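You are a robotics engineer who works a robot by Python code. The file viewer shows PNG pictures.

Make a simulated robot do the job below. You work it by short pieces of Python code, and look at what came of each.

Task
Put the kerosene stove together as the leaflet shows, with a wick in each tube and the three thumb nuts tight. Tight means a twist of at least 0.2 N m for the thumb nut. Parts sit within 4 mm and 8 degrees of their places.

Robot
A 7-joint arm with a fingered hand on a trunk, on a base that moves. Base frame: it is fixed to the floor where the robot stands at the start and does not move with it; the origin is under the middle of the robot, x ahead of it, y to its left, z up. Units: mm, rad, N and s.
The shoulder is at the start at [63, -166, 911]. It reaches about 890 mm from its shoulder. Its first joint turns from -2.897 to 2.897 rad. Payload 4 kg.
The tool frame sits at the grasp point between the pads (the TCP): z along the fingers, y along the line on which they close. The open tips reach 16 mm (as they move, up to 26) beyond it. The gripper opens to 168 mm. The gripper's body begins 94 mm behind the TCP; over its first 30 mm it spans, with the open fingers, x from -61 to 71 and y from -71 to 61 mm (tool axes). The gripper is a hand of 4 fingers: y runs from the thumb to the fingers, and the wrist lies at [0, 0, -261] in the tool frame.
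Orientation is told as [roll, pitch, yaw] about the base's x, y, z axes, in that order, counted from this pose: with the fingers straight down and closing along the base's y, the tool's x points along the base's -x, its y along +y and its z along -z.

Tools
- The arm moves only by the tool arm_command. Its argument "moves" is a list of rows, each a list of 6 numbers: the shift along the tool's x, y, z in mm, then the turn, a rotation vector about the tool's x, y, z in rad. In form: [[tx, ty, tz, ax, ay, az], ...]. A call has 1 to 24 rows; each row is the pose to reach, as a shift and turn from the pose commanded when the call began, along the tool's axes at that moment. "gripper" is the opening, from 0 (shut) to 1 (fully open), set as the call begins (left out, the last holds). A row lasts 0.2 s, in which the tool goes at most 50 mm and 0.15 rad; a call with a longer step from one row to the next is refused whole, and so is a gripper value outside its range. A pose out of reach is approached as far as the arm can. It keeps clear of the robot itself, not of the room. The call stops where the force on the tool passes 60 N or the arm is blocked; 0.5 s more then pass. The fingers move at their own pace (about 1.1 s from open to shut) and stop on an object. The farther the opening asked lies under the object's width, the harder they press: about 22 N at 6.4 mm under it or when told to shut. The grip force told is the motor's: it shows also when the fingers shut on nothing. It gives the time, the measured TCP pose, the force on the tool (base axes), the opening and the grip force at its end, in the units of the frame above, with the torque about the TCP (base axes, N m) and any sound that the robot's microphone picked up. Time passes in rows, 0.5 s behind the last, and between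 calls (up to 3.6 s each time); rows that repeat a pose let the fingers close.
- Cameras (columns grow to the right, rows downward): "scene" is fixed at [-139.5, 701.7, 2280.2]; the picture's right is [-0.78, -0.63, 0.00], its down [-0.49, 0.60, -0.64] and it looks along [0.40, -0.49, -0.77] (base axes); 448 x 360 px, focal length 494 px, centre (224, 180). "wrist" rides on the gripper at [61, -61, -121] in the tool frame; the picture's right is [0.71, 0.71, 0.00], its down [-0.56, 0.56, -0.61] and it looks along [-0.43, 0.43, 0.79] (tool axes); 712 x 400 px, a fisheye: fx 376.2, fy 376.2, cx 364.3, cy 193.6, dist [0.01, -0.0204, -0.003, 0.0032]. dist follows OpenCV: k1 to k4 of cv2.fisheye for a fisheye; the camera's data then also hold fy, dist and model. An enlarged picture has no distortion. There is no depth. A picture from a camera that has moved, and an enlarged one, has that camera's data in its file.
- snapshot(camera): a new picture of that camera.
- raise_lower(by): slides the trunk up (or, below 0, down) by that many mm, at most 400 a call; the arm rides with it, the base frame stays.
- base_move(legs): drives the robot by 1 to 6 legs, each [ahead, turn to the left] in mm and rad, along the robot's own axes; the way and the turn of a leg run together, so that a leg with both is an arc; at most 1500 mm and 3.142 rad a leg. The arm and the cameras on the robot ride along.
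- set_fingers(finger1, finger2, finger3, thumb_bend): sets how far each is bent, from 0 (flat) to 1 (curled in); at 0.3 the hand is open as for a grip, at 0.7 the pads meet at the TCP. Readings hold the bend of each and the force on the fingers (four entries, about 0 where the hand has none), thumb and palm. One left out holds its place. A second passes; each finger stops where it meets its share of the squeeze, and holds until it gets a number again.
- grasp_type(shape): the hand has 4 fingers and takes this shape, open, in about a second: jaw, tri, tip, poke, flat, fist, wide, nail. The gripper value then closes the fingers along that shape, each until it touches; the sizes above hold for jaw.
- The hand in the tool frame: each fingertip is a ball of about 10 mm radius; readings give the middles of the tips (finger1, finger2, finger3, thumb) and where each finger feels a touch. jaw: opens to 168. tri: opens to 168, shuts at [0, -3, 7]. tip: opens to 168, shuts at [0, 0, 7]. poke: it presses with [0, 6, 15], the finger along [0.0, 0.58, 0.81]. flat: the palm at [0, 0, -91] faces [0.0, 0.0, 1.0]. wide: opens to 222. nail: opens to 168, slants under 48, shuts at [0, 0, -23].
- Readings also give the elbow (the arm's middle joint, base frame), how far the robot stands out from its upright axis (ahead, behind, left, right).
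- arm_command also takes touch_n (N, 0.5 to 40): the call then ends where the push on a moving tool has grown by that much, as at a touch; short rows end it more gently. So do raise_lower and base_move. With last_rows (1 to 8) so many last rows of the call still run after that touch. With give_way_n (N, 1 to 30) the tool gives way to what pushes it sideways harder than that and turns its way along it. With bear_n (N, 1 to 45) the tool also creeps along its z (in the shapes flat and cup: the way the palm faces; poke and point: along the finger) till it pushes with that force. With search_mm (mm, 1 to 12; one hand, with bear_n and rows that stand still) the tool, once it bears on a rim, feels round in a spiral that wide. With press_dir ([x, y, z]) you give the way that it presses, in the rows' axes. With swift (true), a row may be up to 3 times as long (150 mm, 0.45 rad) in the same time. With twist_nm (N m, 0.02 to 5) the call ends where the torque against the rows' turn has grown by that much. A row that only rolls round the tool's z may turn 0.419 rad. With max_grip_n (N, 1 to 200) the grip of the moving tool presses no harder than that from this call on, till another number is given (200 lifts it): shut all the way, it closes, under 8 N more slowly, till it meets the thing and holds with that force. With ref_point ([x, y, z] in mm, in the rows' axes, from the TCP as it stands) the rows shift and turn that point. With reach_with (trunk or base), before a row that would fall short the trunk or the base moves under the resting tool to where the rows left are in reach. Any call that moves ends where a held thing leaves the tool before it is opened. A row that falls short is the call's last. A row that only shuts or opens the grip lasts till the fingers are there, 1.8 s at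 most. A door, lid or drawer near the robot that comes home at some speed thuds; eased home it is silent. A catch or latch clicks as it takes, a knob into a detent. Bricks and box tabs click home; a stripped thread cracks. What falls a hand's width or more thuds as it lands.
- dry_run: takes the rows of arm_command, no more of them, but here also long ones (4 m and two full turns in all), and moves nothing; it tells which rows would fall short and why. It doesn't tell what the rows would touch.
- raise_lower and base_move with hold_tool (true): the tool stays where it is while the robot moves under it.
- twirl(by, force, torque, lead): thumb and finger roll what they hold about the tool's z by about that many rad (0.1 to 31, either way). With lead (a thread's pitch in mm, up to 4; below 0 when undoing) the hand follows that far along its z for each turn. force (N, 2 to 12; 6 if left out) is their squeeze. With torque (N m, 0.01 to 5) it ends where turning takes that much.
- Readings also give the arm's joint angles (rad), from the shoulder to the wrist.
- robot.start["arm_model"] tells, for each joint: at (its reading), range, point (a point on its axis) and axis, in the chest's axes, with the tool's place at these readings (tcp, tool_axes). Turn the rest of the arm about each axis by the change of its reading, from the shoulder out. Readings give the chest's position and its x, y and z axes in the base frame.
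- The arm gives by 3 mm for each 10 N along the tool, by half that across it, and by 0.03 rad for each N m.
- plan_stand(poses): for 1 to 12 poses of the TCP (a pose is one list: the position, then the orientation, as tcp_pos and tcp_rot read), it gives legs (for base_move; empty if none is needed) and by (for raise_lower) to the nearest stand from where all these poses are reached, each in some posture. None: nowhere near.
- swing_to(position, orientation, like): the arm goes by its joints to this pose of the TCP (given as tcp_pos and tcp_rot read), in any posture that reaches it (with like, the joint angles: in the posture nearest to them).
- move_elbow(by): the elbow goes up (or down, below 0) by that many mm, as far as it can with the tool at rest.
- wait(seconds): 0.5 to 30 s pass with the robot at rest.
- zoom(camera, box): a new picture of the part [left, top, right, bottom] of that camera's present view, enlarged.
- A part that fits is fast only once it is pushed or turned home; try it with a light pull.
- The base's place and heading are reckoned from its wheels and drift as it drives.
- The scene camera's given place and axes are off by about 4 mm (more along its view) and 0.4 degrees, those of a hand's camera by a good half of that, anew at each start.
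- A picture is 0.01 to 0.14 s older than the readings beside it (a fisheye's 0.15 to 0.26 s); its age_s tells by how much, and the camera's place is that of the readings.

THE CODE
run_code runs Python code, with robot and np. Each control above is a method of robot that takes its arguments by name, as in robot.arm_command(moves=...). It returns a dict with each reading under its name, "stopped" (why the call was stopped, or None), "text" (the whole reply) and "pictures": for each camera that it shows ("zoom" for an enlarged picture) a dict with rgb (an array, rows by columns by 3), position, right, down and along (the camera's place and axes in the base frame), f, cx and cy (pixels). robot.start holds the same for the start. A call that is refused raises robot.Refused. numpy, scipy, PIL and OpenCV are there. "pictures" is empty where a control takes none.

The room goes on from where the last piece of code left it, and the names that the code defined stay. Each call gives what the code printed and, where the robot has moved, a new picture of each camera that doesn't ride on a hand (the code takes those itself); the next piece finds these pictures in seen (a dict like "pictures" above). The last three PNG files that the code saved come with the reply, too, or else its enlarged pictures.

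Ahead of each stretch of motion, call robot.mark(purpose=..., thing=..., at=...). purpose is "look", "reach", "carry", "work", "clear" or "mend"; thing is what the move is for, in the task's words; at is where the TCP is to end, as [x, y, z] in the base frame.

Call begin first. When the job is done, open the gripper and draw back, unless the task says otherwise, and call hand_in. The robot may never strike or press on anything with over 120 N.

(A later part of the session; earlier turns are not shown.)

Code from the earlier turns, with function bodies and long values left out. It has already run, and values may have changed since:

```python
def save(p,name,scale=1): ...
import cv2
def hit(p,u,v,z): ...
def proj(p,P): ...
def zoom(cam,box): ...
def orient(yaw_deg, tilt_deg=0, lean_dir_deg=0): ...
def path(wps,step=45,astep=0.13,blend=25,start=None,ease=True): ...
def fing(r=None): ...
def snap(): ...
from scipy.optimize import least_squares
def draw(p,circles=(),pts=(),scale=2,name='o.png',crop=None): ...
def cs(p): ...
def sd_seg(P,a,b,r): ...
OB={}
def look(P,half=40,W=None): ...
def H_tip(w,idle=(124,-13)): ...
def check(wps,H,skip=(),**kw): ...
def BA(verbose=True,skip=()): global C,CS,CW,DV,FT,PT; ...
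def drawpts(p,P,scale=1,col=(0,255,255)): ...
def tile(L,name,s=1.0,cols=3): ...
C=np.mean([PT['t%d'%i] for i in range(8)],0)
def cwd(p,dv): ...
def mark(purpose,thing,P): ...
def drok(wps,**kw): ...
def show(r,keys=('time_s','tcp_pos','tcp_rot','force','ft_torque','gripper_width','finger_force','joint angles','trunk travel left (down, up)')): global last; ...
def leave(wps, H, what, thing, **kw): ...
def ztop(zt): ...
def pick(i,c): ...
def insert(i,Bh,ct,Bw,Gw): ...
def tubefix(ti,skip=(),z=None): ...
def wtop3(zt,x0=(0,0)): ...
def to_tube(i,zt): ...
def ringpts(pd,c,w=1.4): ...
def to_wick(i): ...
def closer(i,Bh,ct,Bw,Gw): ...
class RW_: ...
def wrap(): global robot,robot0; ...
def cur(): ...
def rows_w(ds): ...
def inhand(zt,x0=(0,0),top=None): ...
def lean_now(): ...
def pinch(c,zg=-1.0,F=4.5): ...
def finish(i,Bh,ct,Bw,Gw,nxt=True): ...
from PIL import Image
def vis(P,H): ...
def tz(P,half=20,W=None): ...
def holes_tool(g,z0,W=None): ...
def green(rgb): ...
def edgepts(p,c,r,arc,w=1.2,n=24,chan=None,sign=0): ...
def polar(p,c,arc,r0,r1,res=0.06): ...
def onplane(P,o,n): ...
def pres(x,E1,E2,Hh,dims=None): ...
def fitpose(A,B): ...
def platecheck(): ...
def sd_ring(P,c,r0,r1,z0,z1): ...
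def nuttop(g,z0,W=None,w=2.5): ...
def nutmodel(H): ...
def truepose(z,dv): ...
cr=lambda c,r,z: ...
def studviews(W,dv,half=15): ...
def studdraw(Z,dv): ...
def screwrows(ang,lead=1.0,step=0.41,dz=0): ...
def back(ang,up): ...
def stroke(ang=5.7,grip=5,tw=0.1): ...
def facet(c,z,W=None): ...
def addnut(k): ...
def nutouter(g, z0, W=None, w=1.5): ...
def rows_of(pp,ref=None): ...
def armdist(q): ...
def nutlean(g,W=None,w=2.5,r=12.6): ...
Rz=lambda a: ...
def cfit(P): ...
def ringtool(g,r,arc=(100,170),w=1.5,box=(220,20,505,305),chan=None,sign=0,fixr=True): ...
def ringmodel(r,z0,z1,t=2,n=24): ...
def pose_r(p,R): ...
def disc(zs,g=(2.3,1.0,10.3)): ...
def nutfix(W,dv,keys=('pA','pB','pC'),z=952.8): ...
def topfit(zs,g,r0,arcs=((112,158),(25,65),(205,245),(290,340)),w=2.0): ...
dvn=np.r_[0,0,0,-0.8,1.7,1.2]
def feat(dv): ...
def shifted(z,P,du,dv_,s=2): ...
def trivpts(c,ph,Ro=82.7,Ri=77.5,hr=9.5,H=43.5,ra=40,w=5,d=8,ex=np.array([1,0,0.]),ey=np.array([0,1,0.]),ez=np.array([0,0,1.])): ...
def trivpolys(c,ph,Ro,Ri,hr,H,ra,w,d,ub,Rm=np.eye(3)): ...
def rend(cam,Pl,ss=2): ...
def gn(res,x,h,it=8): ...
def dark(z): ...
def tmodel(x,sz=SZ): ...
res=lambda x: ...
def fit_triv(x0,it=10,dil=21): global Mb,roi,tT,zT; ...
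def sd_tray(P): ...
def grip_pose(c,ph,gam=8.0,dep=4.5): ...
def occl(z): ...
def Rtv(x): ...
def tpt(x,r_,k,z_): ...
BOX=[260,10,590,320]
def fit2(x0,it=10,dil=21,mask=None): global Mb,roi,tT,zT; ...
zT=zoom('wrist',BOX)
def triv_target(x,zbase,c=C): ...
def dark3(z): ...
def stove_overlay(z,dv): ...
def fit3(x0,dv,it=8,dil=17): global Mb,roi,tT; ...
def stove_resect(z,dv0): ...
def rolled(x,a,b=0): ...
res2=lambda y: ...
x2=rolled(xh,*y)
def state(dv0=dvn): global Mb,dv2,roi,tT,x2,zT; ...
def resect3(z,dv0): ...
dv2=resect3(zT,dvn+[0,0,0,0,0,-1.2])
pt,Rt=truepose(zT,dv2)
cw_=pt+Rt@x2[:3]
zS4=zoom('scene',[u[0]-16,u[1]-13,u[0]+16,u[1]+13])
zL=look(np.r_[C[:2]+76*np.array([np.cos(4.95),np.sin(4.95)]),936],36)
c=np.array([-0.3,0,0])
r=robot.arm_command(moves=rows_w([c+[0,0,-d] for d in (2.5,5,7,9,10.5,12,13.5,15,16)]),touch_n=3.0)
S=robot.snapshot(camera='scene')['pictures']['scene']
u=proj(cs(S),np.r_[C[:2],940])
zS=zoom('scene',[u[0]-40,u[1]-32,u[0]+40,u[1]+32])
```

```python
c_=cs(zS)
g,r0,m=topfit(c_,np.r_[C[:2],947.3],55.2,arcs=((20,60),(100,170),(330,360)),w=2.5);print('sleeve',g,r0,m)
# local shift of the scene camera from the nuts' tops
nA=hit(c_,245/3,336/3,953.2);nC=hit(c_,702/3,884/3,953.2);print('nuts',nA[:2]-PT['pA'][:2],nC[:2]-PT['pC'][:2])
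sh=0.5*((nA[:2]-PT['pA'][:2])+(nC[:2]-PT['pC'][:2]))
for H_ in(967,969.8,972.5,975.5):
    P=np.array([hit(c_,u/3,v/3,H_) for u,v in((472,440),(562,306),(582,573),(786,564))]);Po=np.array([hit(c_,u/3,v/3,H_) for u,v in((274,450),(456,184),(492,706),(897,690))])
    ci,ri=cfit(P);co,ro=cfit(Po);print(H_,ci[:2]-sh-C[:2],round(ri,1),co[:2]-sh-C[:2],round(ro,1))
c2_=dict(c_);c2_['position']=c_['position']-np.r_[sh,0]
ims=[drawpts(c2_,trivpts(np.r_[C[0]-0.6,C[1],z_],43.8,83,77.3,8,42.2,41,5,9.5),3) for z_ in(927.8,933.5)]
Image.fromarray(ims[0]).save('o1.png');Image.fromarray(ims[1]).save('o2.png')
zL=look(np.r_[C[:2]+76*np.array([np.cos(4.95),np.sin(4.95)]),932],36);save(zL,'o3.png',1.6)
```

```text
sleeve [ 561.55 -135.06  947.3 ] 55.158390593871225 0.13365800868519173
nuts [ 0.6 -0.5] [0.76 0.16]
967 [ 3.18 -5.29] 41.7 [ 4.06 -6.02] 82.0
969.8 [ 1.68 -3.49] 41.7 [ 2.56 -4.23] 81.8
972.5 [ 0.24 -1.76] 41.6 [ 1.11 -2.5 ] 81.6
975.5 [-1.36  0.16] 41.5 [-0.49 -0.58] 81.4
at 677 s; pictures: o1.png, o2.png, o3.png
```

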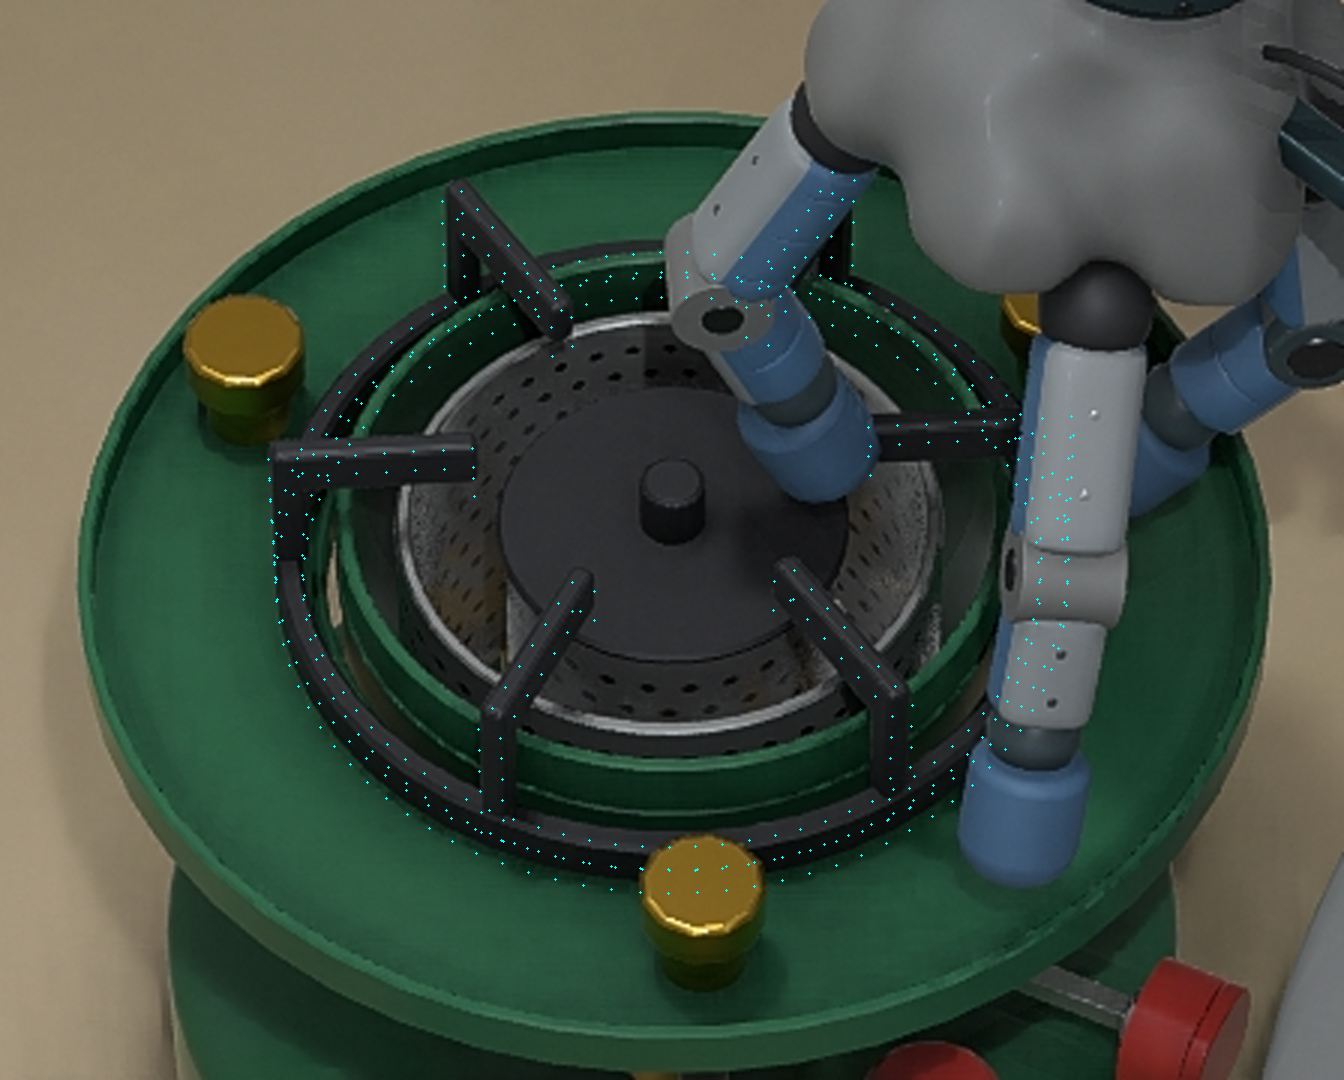

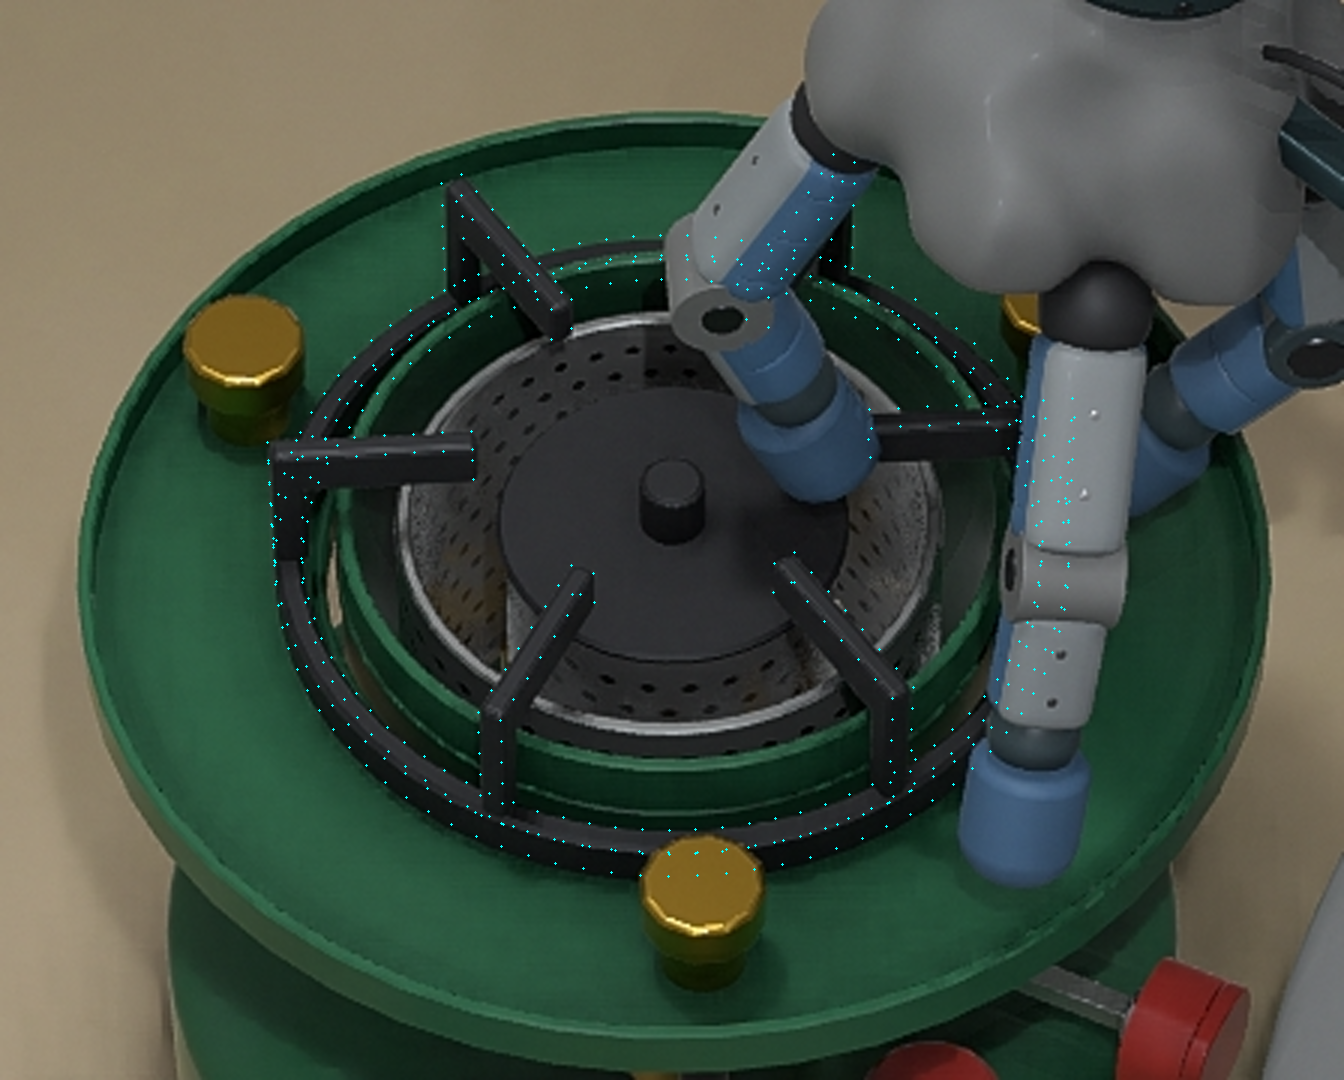

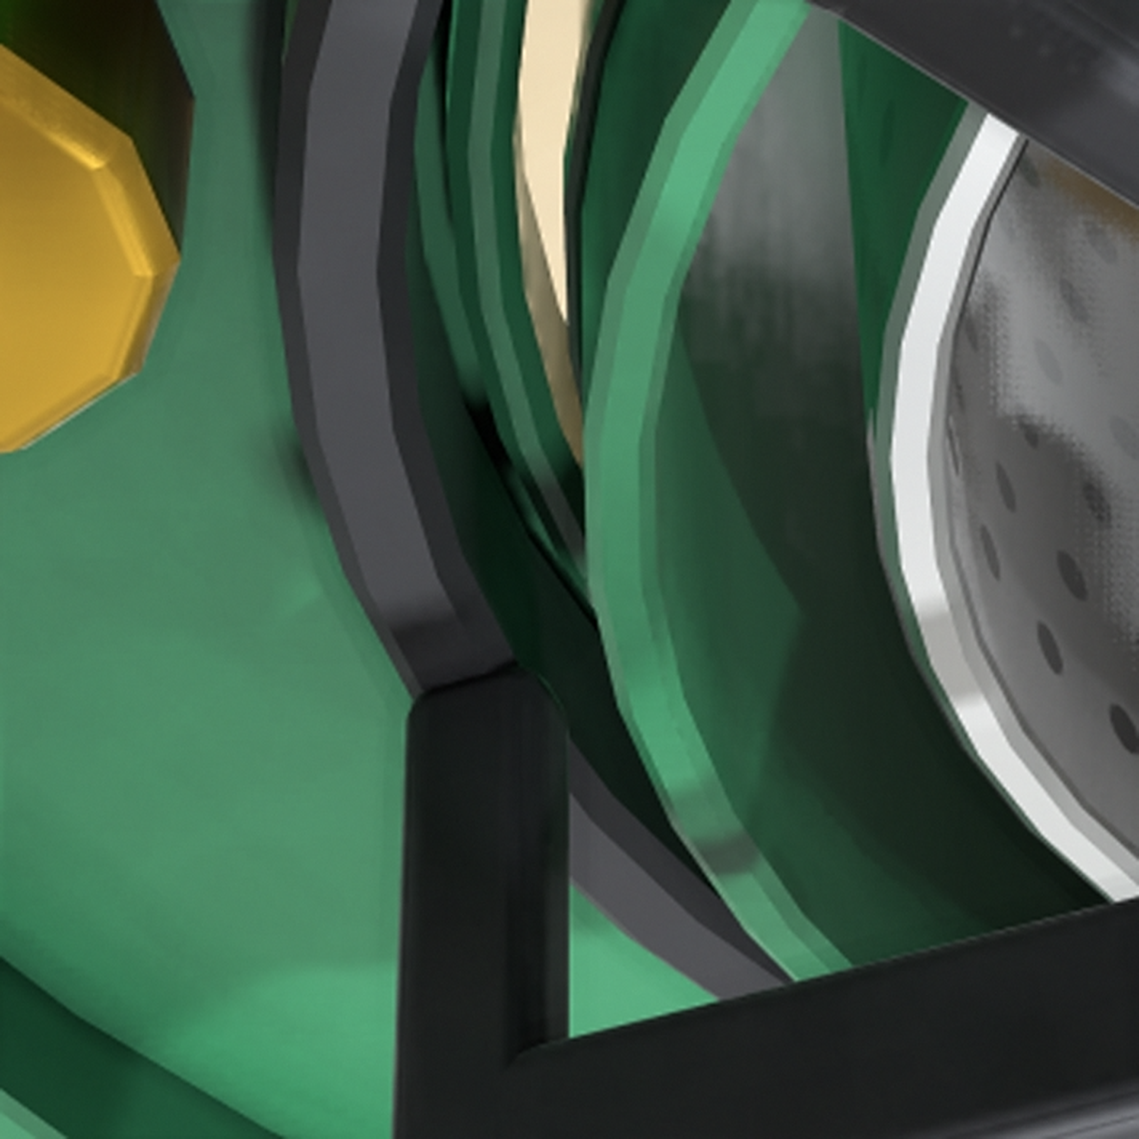

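```python
def sz(az,r_=78,z_=934,h=9):
    u=proj(cs(S),np.r_[C[:2]+sh+r_*np.array([np.cos(np.radians(az)),np.sin(np.radians(az))]),z_]);z=cs(zoom('scene',[u[0]-h*1.25,u[1]-h,u[0]+h*1.25,u[1]+h]));z['position']=z['position']-np.r_[sh,0];return z
z40=sz(45);Lc=np.r_[C[0]-0.75,C[1],933.5]
Image.fromarray(draw(z40,[(Lc,76),(Lc,72.9),(Lc-[0,0,1],77.3),(Lc+[0,0,7],83)],[],2.5,None)).save('o1.png')
dv3=resect3(zT,dvn);pt,Rt=truepose(zT,dv3);print('ring',pt+Rt@x2[:3]-np.r_[C[:2],0])
Image.fromarray(draw(z40,[(Lc,76),(Lc,72.9),(Lc-[0,0,1],77.3),(Lc+[0,0,7],83)],[],2.5,None)).save('o2.png')
zL2=look(np.r_[C[:2]+76*np.array([np.cos(np.radians(255)),np.sin(np.radians(255))]),932],36);zL3=look(np.r_[C[:2]+76*np.array([np.cos(np.radians(115)),np.sin(np.radians(115))]),932],36);tile([zL2,zL3],'o3.png',1.0,2)
```

```text
dv [ 1.08  1.24 -0.76] 0.22 [55, 20, 17]
ring [  2.43  -0.16 929.42]
at 677 s; pictures: o1.png, o2.png, o3.png
```

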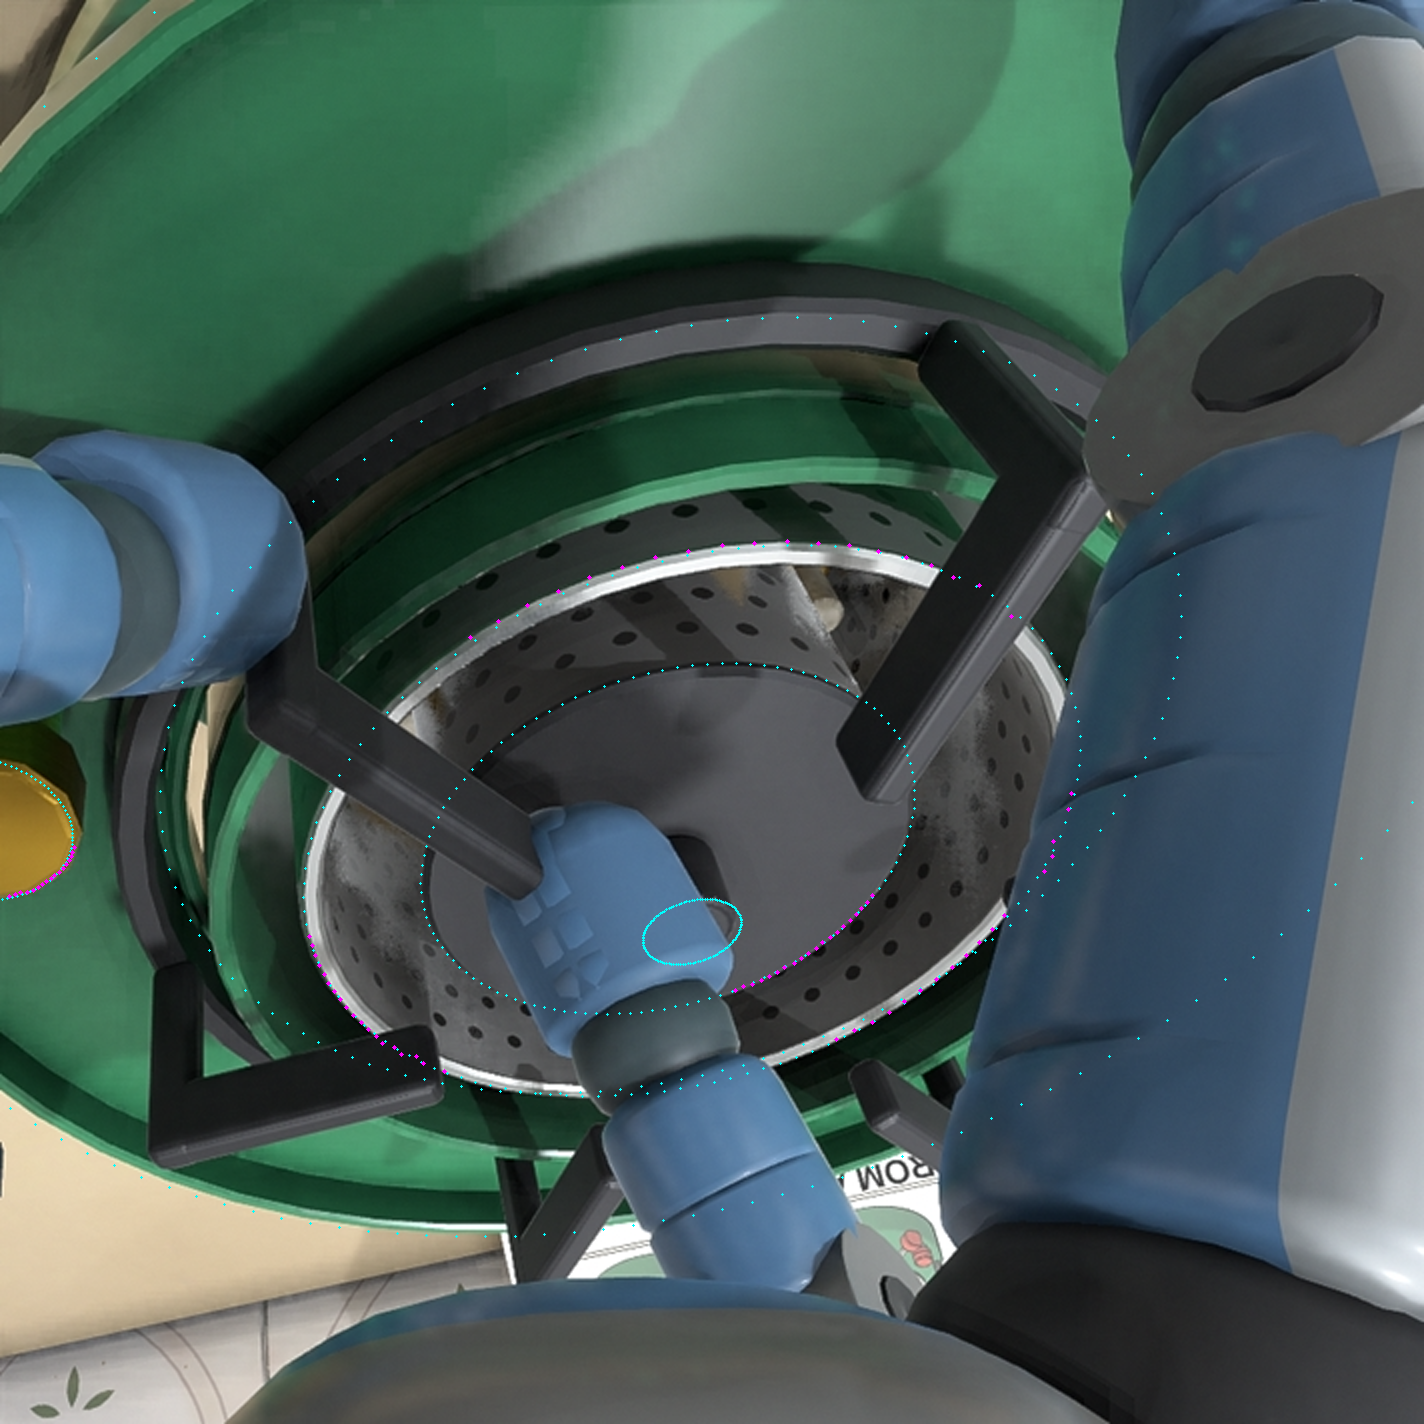

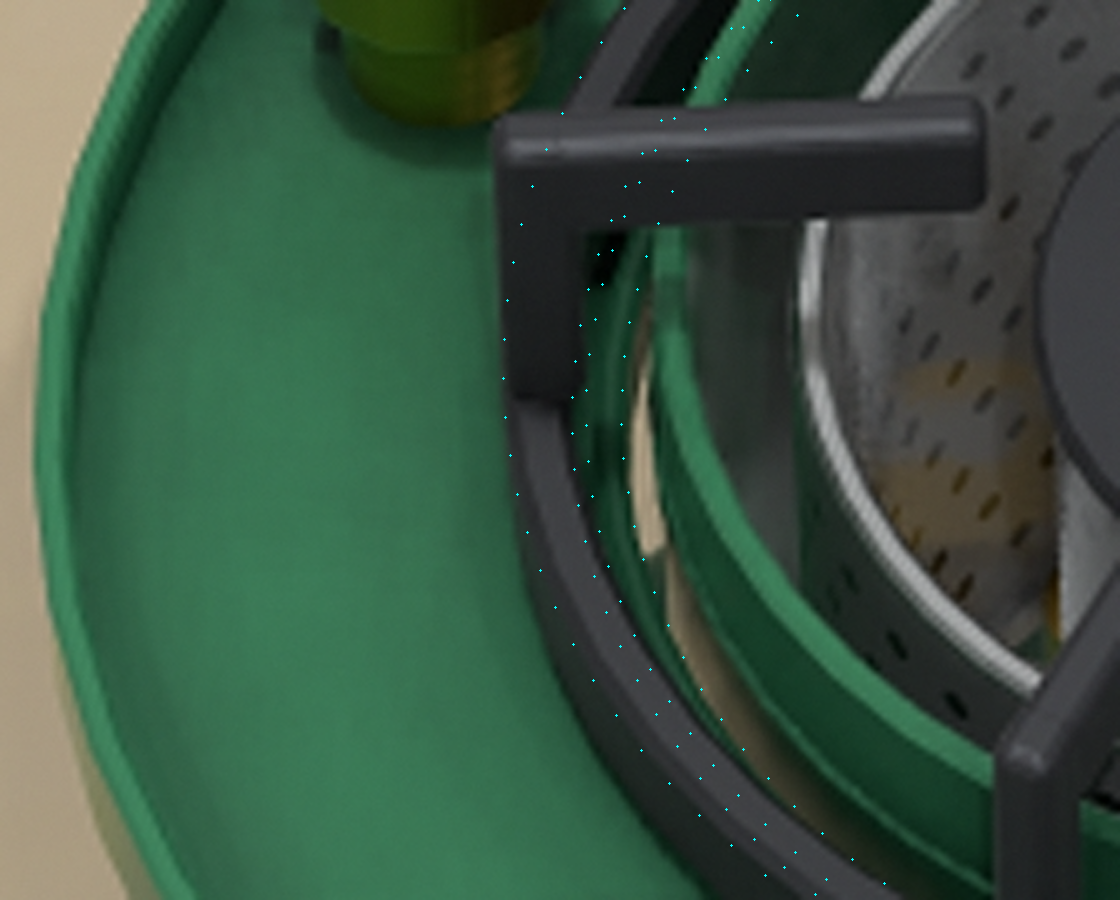

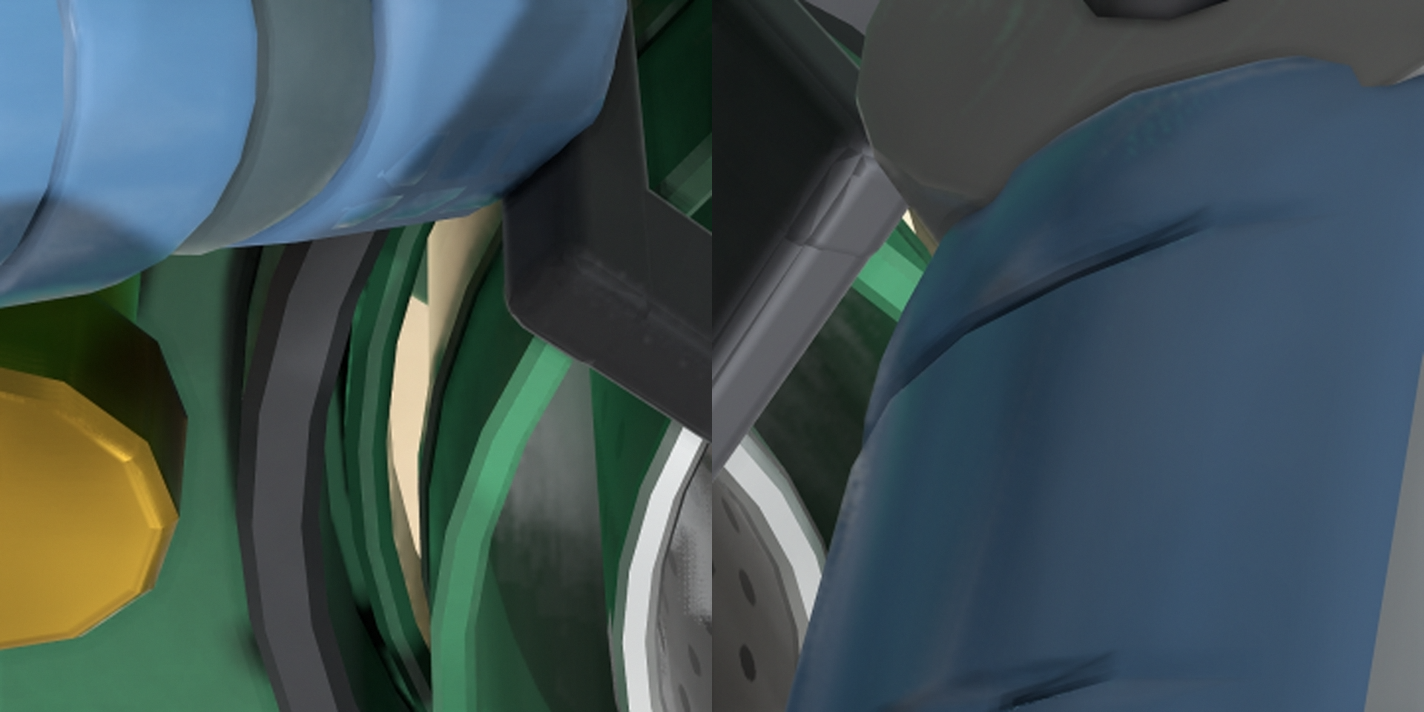

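```python
wrap();p0,R=cur();zS_old=zS
d=R.T@np.array([0,0,-1.]);c=np.array([-1.45,-0.6,0])
r=robot.arm_command(moves=rows_w([c*0.5,c,c,c,c]),bear_n=3,press_dir=[float(x) for x in d]);show(r);fing();print(r['text'].split('\n')[-1],r.get('mean force'));print(cur()[0]-p0)
S=robot.snapshot(camera='scene')['pictures']['scene']
u=proj(cs(S),np.r_[C[:2],940]);zS=zoom('scene',[u[0]-40,u[1]-32,u[0]+40,u[1]+32]);save(zS,'o1.png',3)
zT=zoom('wrist',BOX);save(zT,'o2.png',2)
```

```text
stopped: None | time_s=678.1 tcp_po=[512.2, -181.3, 970.6] tcp_ro=[0.176, -0.014, -0.811] force=[-0.3, 0.3, -0.2] ft_tor=[-0.24, 0.2, 0.01] grippe=39.8 finger=21.6 joint =[1.189, -2.239, -0.346, 2.491, 0.152, 0.845, 0.396] trunk =[-576.0, 14.0]
{'gripper_width': 39.8, 'finger_force': 21.6, 'shape': 'tip', 'bend': [0.27, 0.61, 0.27, 0.61], 'finger forces': [0.0, 21.7, 0.1, 0.0, 22.1, 0.1], 'fingertips': [[98.0, -0.5, 4.7], [0.1, 28.6, 6.5], [-96.3, 0.3, 5.2], [0.0, -27.7, 6.4]], 'touch': [None, [0.2, 23.0, 4.9], None, [-0.1, -21.1, 7.5]]}
stops so far: 2 [-0.14, 0.07, -0.77]
[-1.4 -1.3  1.2]
at 678 s; pictures: scene, o1.png, o2.png
```

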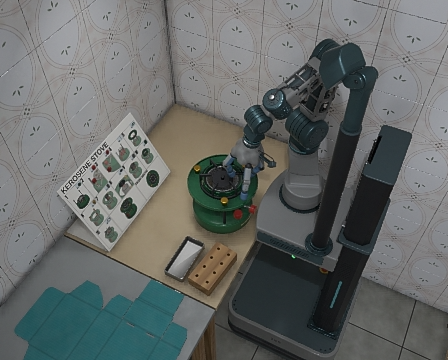

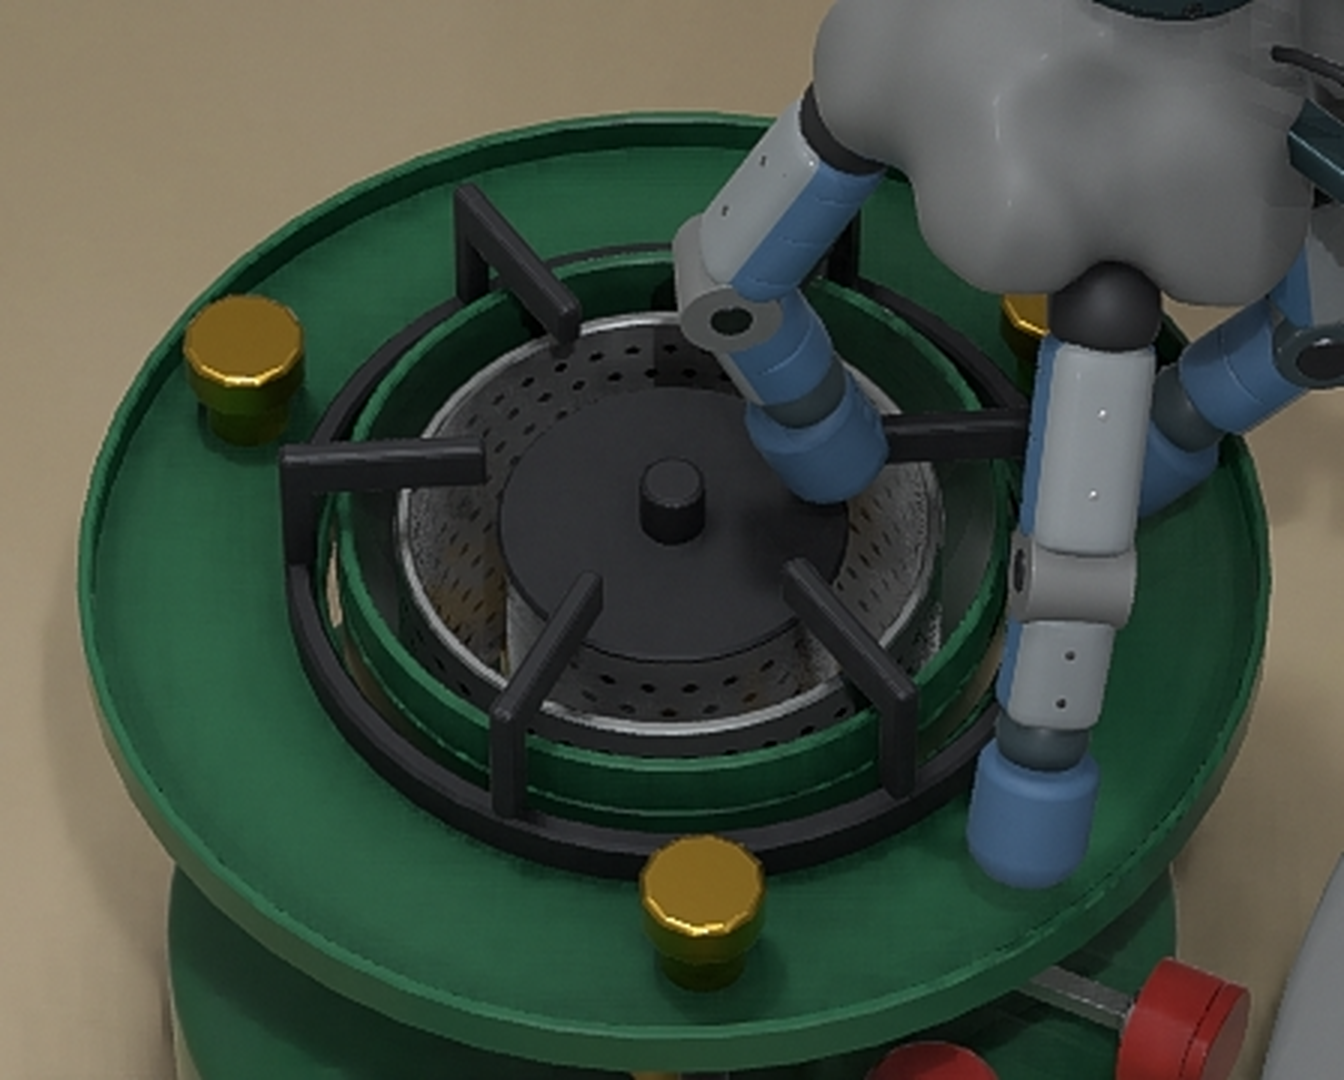

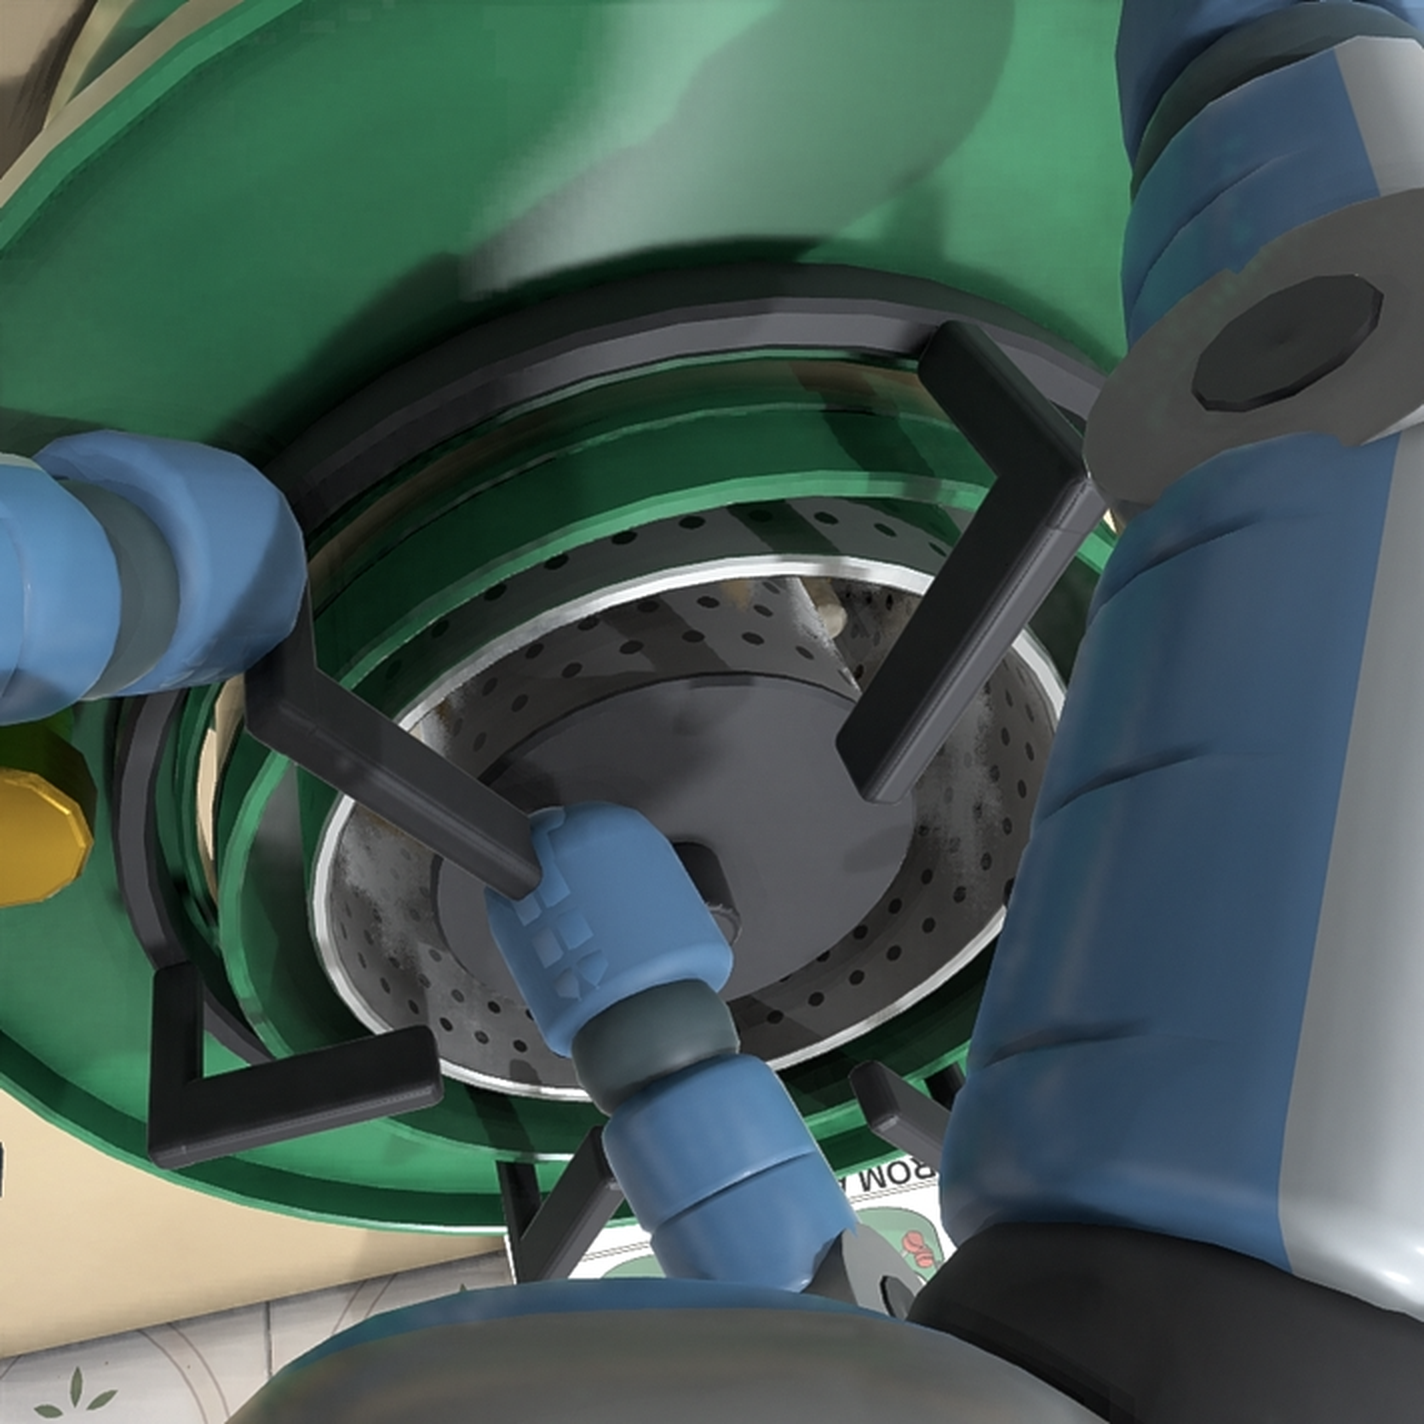

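```python
wrap();c=np.array([1.15,0.6,0])
r=robot.arm_command(moves=rows_w([c]));show(r)
wrap();p,R=cur()
OB['trivS']=lambda P:np.min([sd_seg(P,np.r_[C[:2]+41*np.array([np.cos(a),np.sin(a)]),967.5],np.r_[C[:2]+80*np.array([np.cos(a),np.sin(a)]),967.5],5) for a in np.radians(43.7+60*np.arange(6))],0)
upv=-R[:,2]*0.5+np.array([0,0,0.5])
wps=[(p+upv*45,R),(np.array([560,-200,1075.]),orient(-40,3,223))]
check(wps,H_tip(56),blend=15);drok(wps,blend=15)
mark('clear','pan support',wps[-1][0])
r=robot.arm_command(moves=[[0.]*6]*2,gripper=56/168);show(r);fing()
S=robot.snapshot(camera='scene')['pictures']['scene']
u=proj(cs(S),np.r_[C[:2],940]);zS=zoom('scene',[u[0]-40,u[1]-32,u[0]+40,u[1]+32]);save(zS,'o1.png',3)
zT=zoom('wrist',BOX);save(zT,'o2.png',2)
```

```text
stopped: None | time_s=678.6 tcp_po=[512.7, -180.9, 970.5] tcp_ro=[0.176, -0.016, -0.812] force=[-0.7, -1.0, 0.7] ft_tor=[-0.2, 0.23, -0.01] grippe=39.5 finger=21.7 joint =[1.187, -2.236, -0.342, 2.489, 0.15, 0.845, 0.396] trunk =[-576.0, 14.0]
[('trivS', (1.1, [515.0, -183.0, 977.0]))]
stopped: None | time_s=680.1 tcp_po=[514.6, -179.9, 969.7] tcp_ro=[0.176, -0.016, -0.812] force=[-0.1, -0.2, 0.6] ft_tor=[0.01, -0.01, 0.05] grippe=57.3 finger=0.1 joint =[1.185, -2.232, -0.34, 2.487, 0.15, 0.845, 0.394] trunk =[-576.0, 14.0]
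{'gripper_width': 57.3, 'finger_force': 0.1, 'shape': 'tip', 'bend': [0.05, 0.57, 0.05, 0.56], 'finger forces': [0.0, 0.0, 0.0, 0.0, 0.0, 0.1], 'fingertips': [[123.6, -0.1, -12.1], [0.3, 37.4, 6.1], [-123.2, 0.3, -11.7], [-0.4, -38.6, 6.3]]}
at 680 s; pictures: scene, o1.png, o2.png
```

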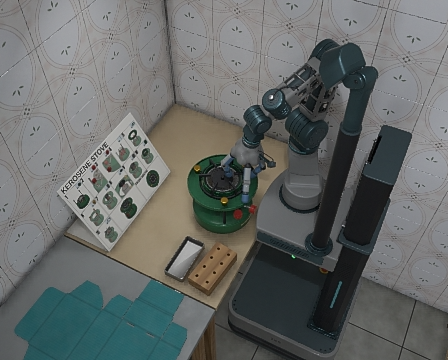

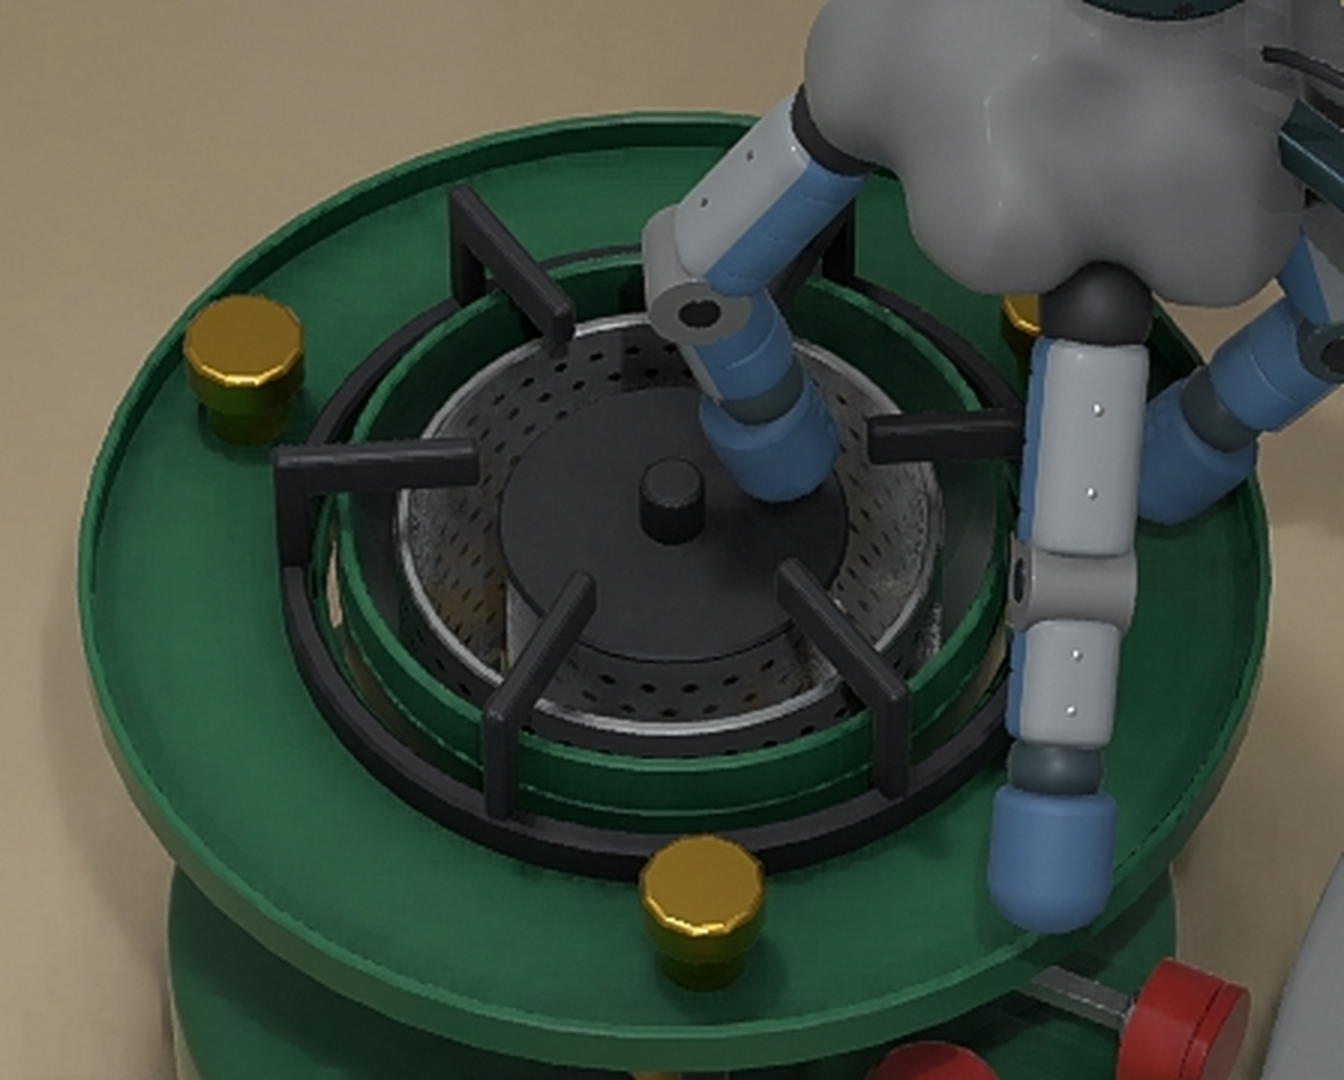

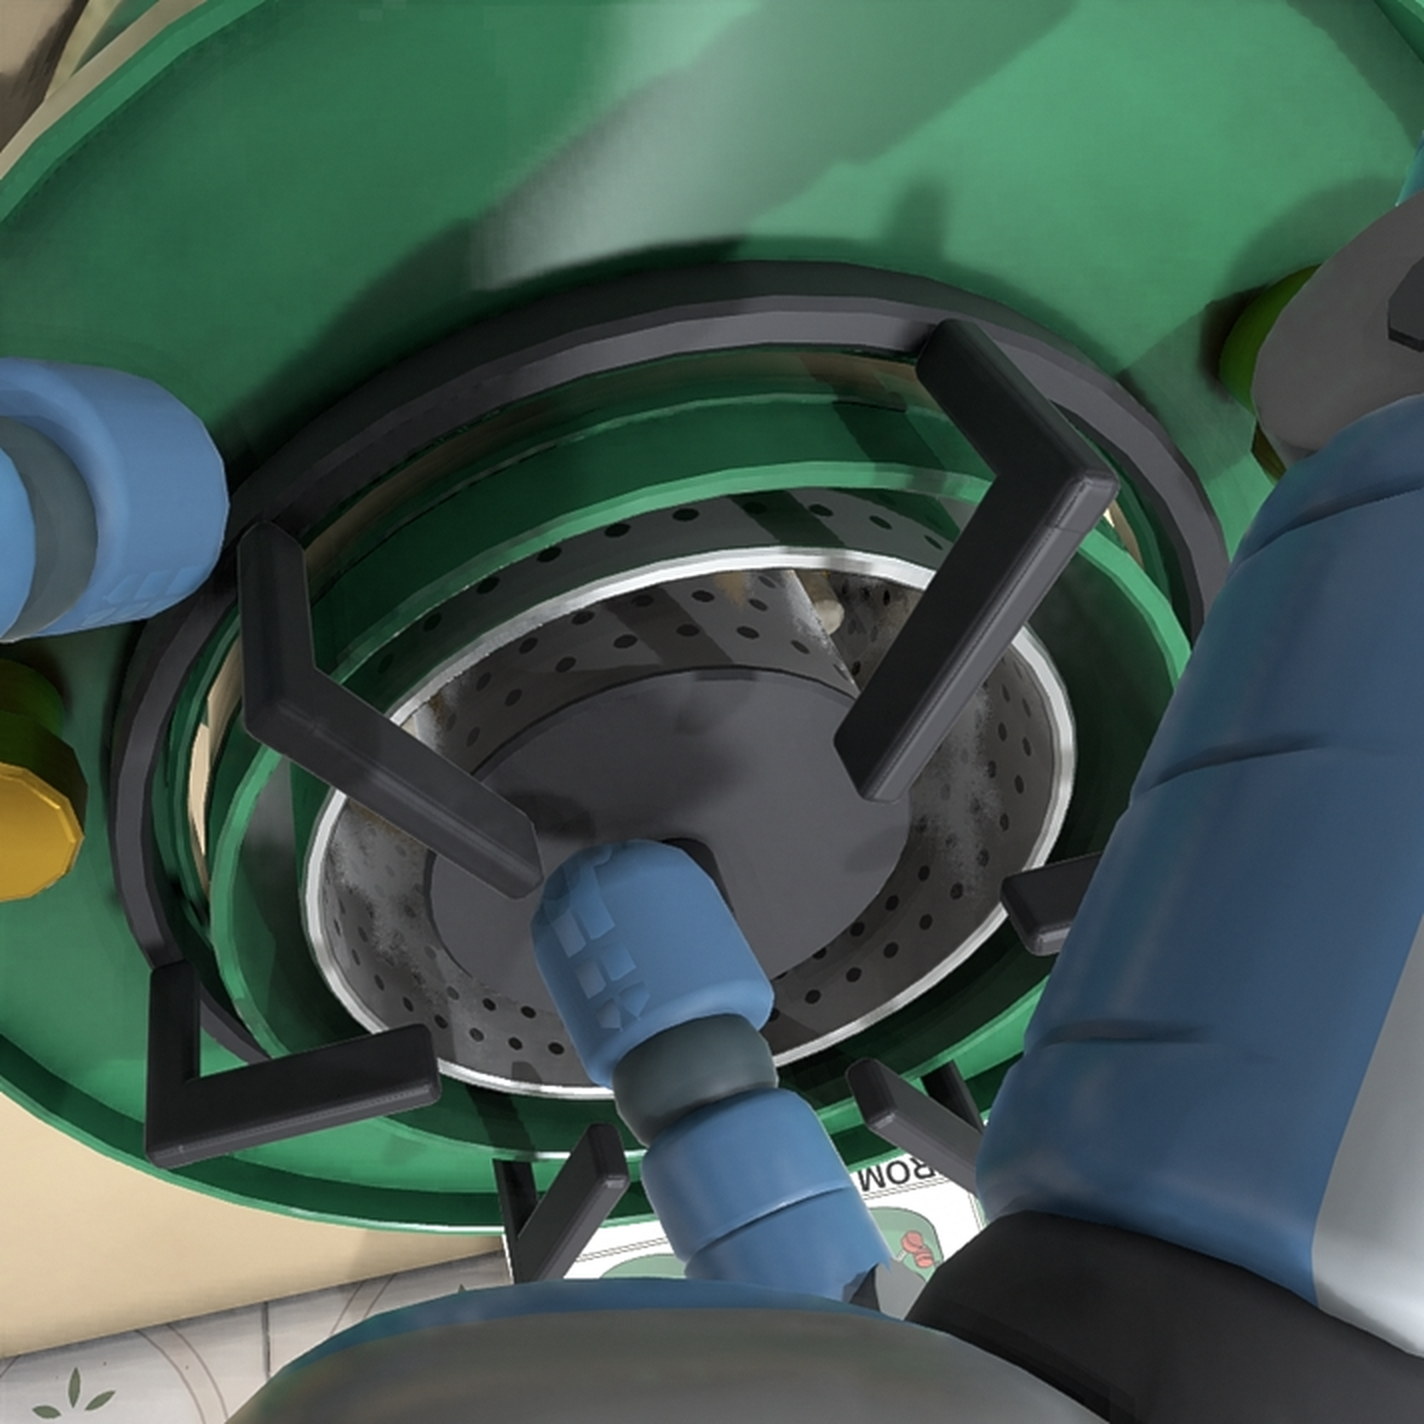

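```python
wrap();p,R=cur()
wps=[(p+[0,0,42],R),(np.array([540,-150,1100.]),orient(-42,6,5))]
drok(wps,blend=15);check(wps,H_tip(57),blend=15)
mark('clear','pan support',wps[-1][0])
pp=path(wps,step=30,blend=15)
k=next(i for i,(a_,b_) in enumerate(pp) if a_[2]>p[2]+35)+1
r=robot.arm_command(moves=rows_of(pp[:k]));show(r)
r=robot.arm_command(moves=rows_of(pp[k:]+[pp[-1]]),gripper=1.0);show(r);fing()
S=robot.snapshot(camera='scene')['pictures']['scene']
u=proj(cs(S),np.r_[C[:2],890]);zS=zoom('scene',[u[0]-55,u[1]-46,u[0]+55,u[1]+42]);save(zS,'o1.png',3)
W=snap();save(W,'o2.png',2)
zF=look(np.r_[C[:2],940],125,W);save(zF,'o3.png',2)
```

```text
[('trivS', (3.7, [517.0, -181.0, 976.0]))]
stopped: None | time_s=681.1 tcp_po=[515.4, -177.6, 1010.3] tcp_ro=[0.166, -0.005, -0.81] force=[-0.6, 0.2, 0.0] ft_tor=[-0.03, 0.01, 0.01] grippe=57.3 finger=0.1 joint =[1.178, -2.211, -0.398, 2.375, 0.161, 1.016, 0.356] trunk =[-576.0, 14.0]
stopped: None | time_s=682.7 tcp_po=[539.3, -149.2, 1101.2] tcp_ro=[-0.078, 0.072, -0.737] force=[0.4, 0.1, 0.1] ft_tor=[-0.01, 0.0, -0.03] grippe=167.7 finger=0.1 joint =[1.07, -1.663, -0.065, 1.765, -0.953, 1.485, 0.932] trunk =[-576.0, 14.0]
{'gripper_width': 167.7, 'finger_force': 0.1, 'shape': 'tip', 'bend': [0.04, 0.3, 0.05, 0.3], 'finger forces': [0.0, 0.0, 0.1, 0.1, 0.0, 0.1], 'fingertips': [[124.7, 0.4, -12.9], [-0.7, 93.8, 6.6], [-123.8, 0.0, -12.1], [0.3, -93.1, 5.6]]}
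at 683 s; pictures: scene, o1.png, o2.png, o3.png
```

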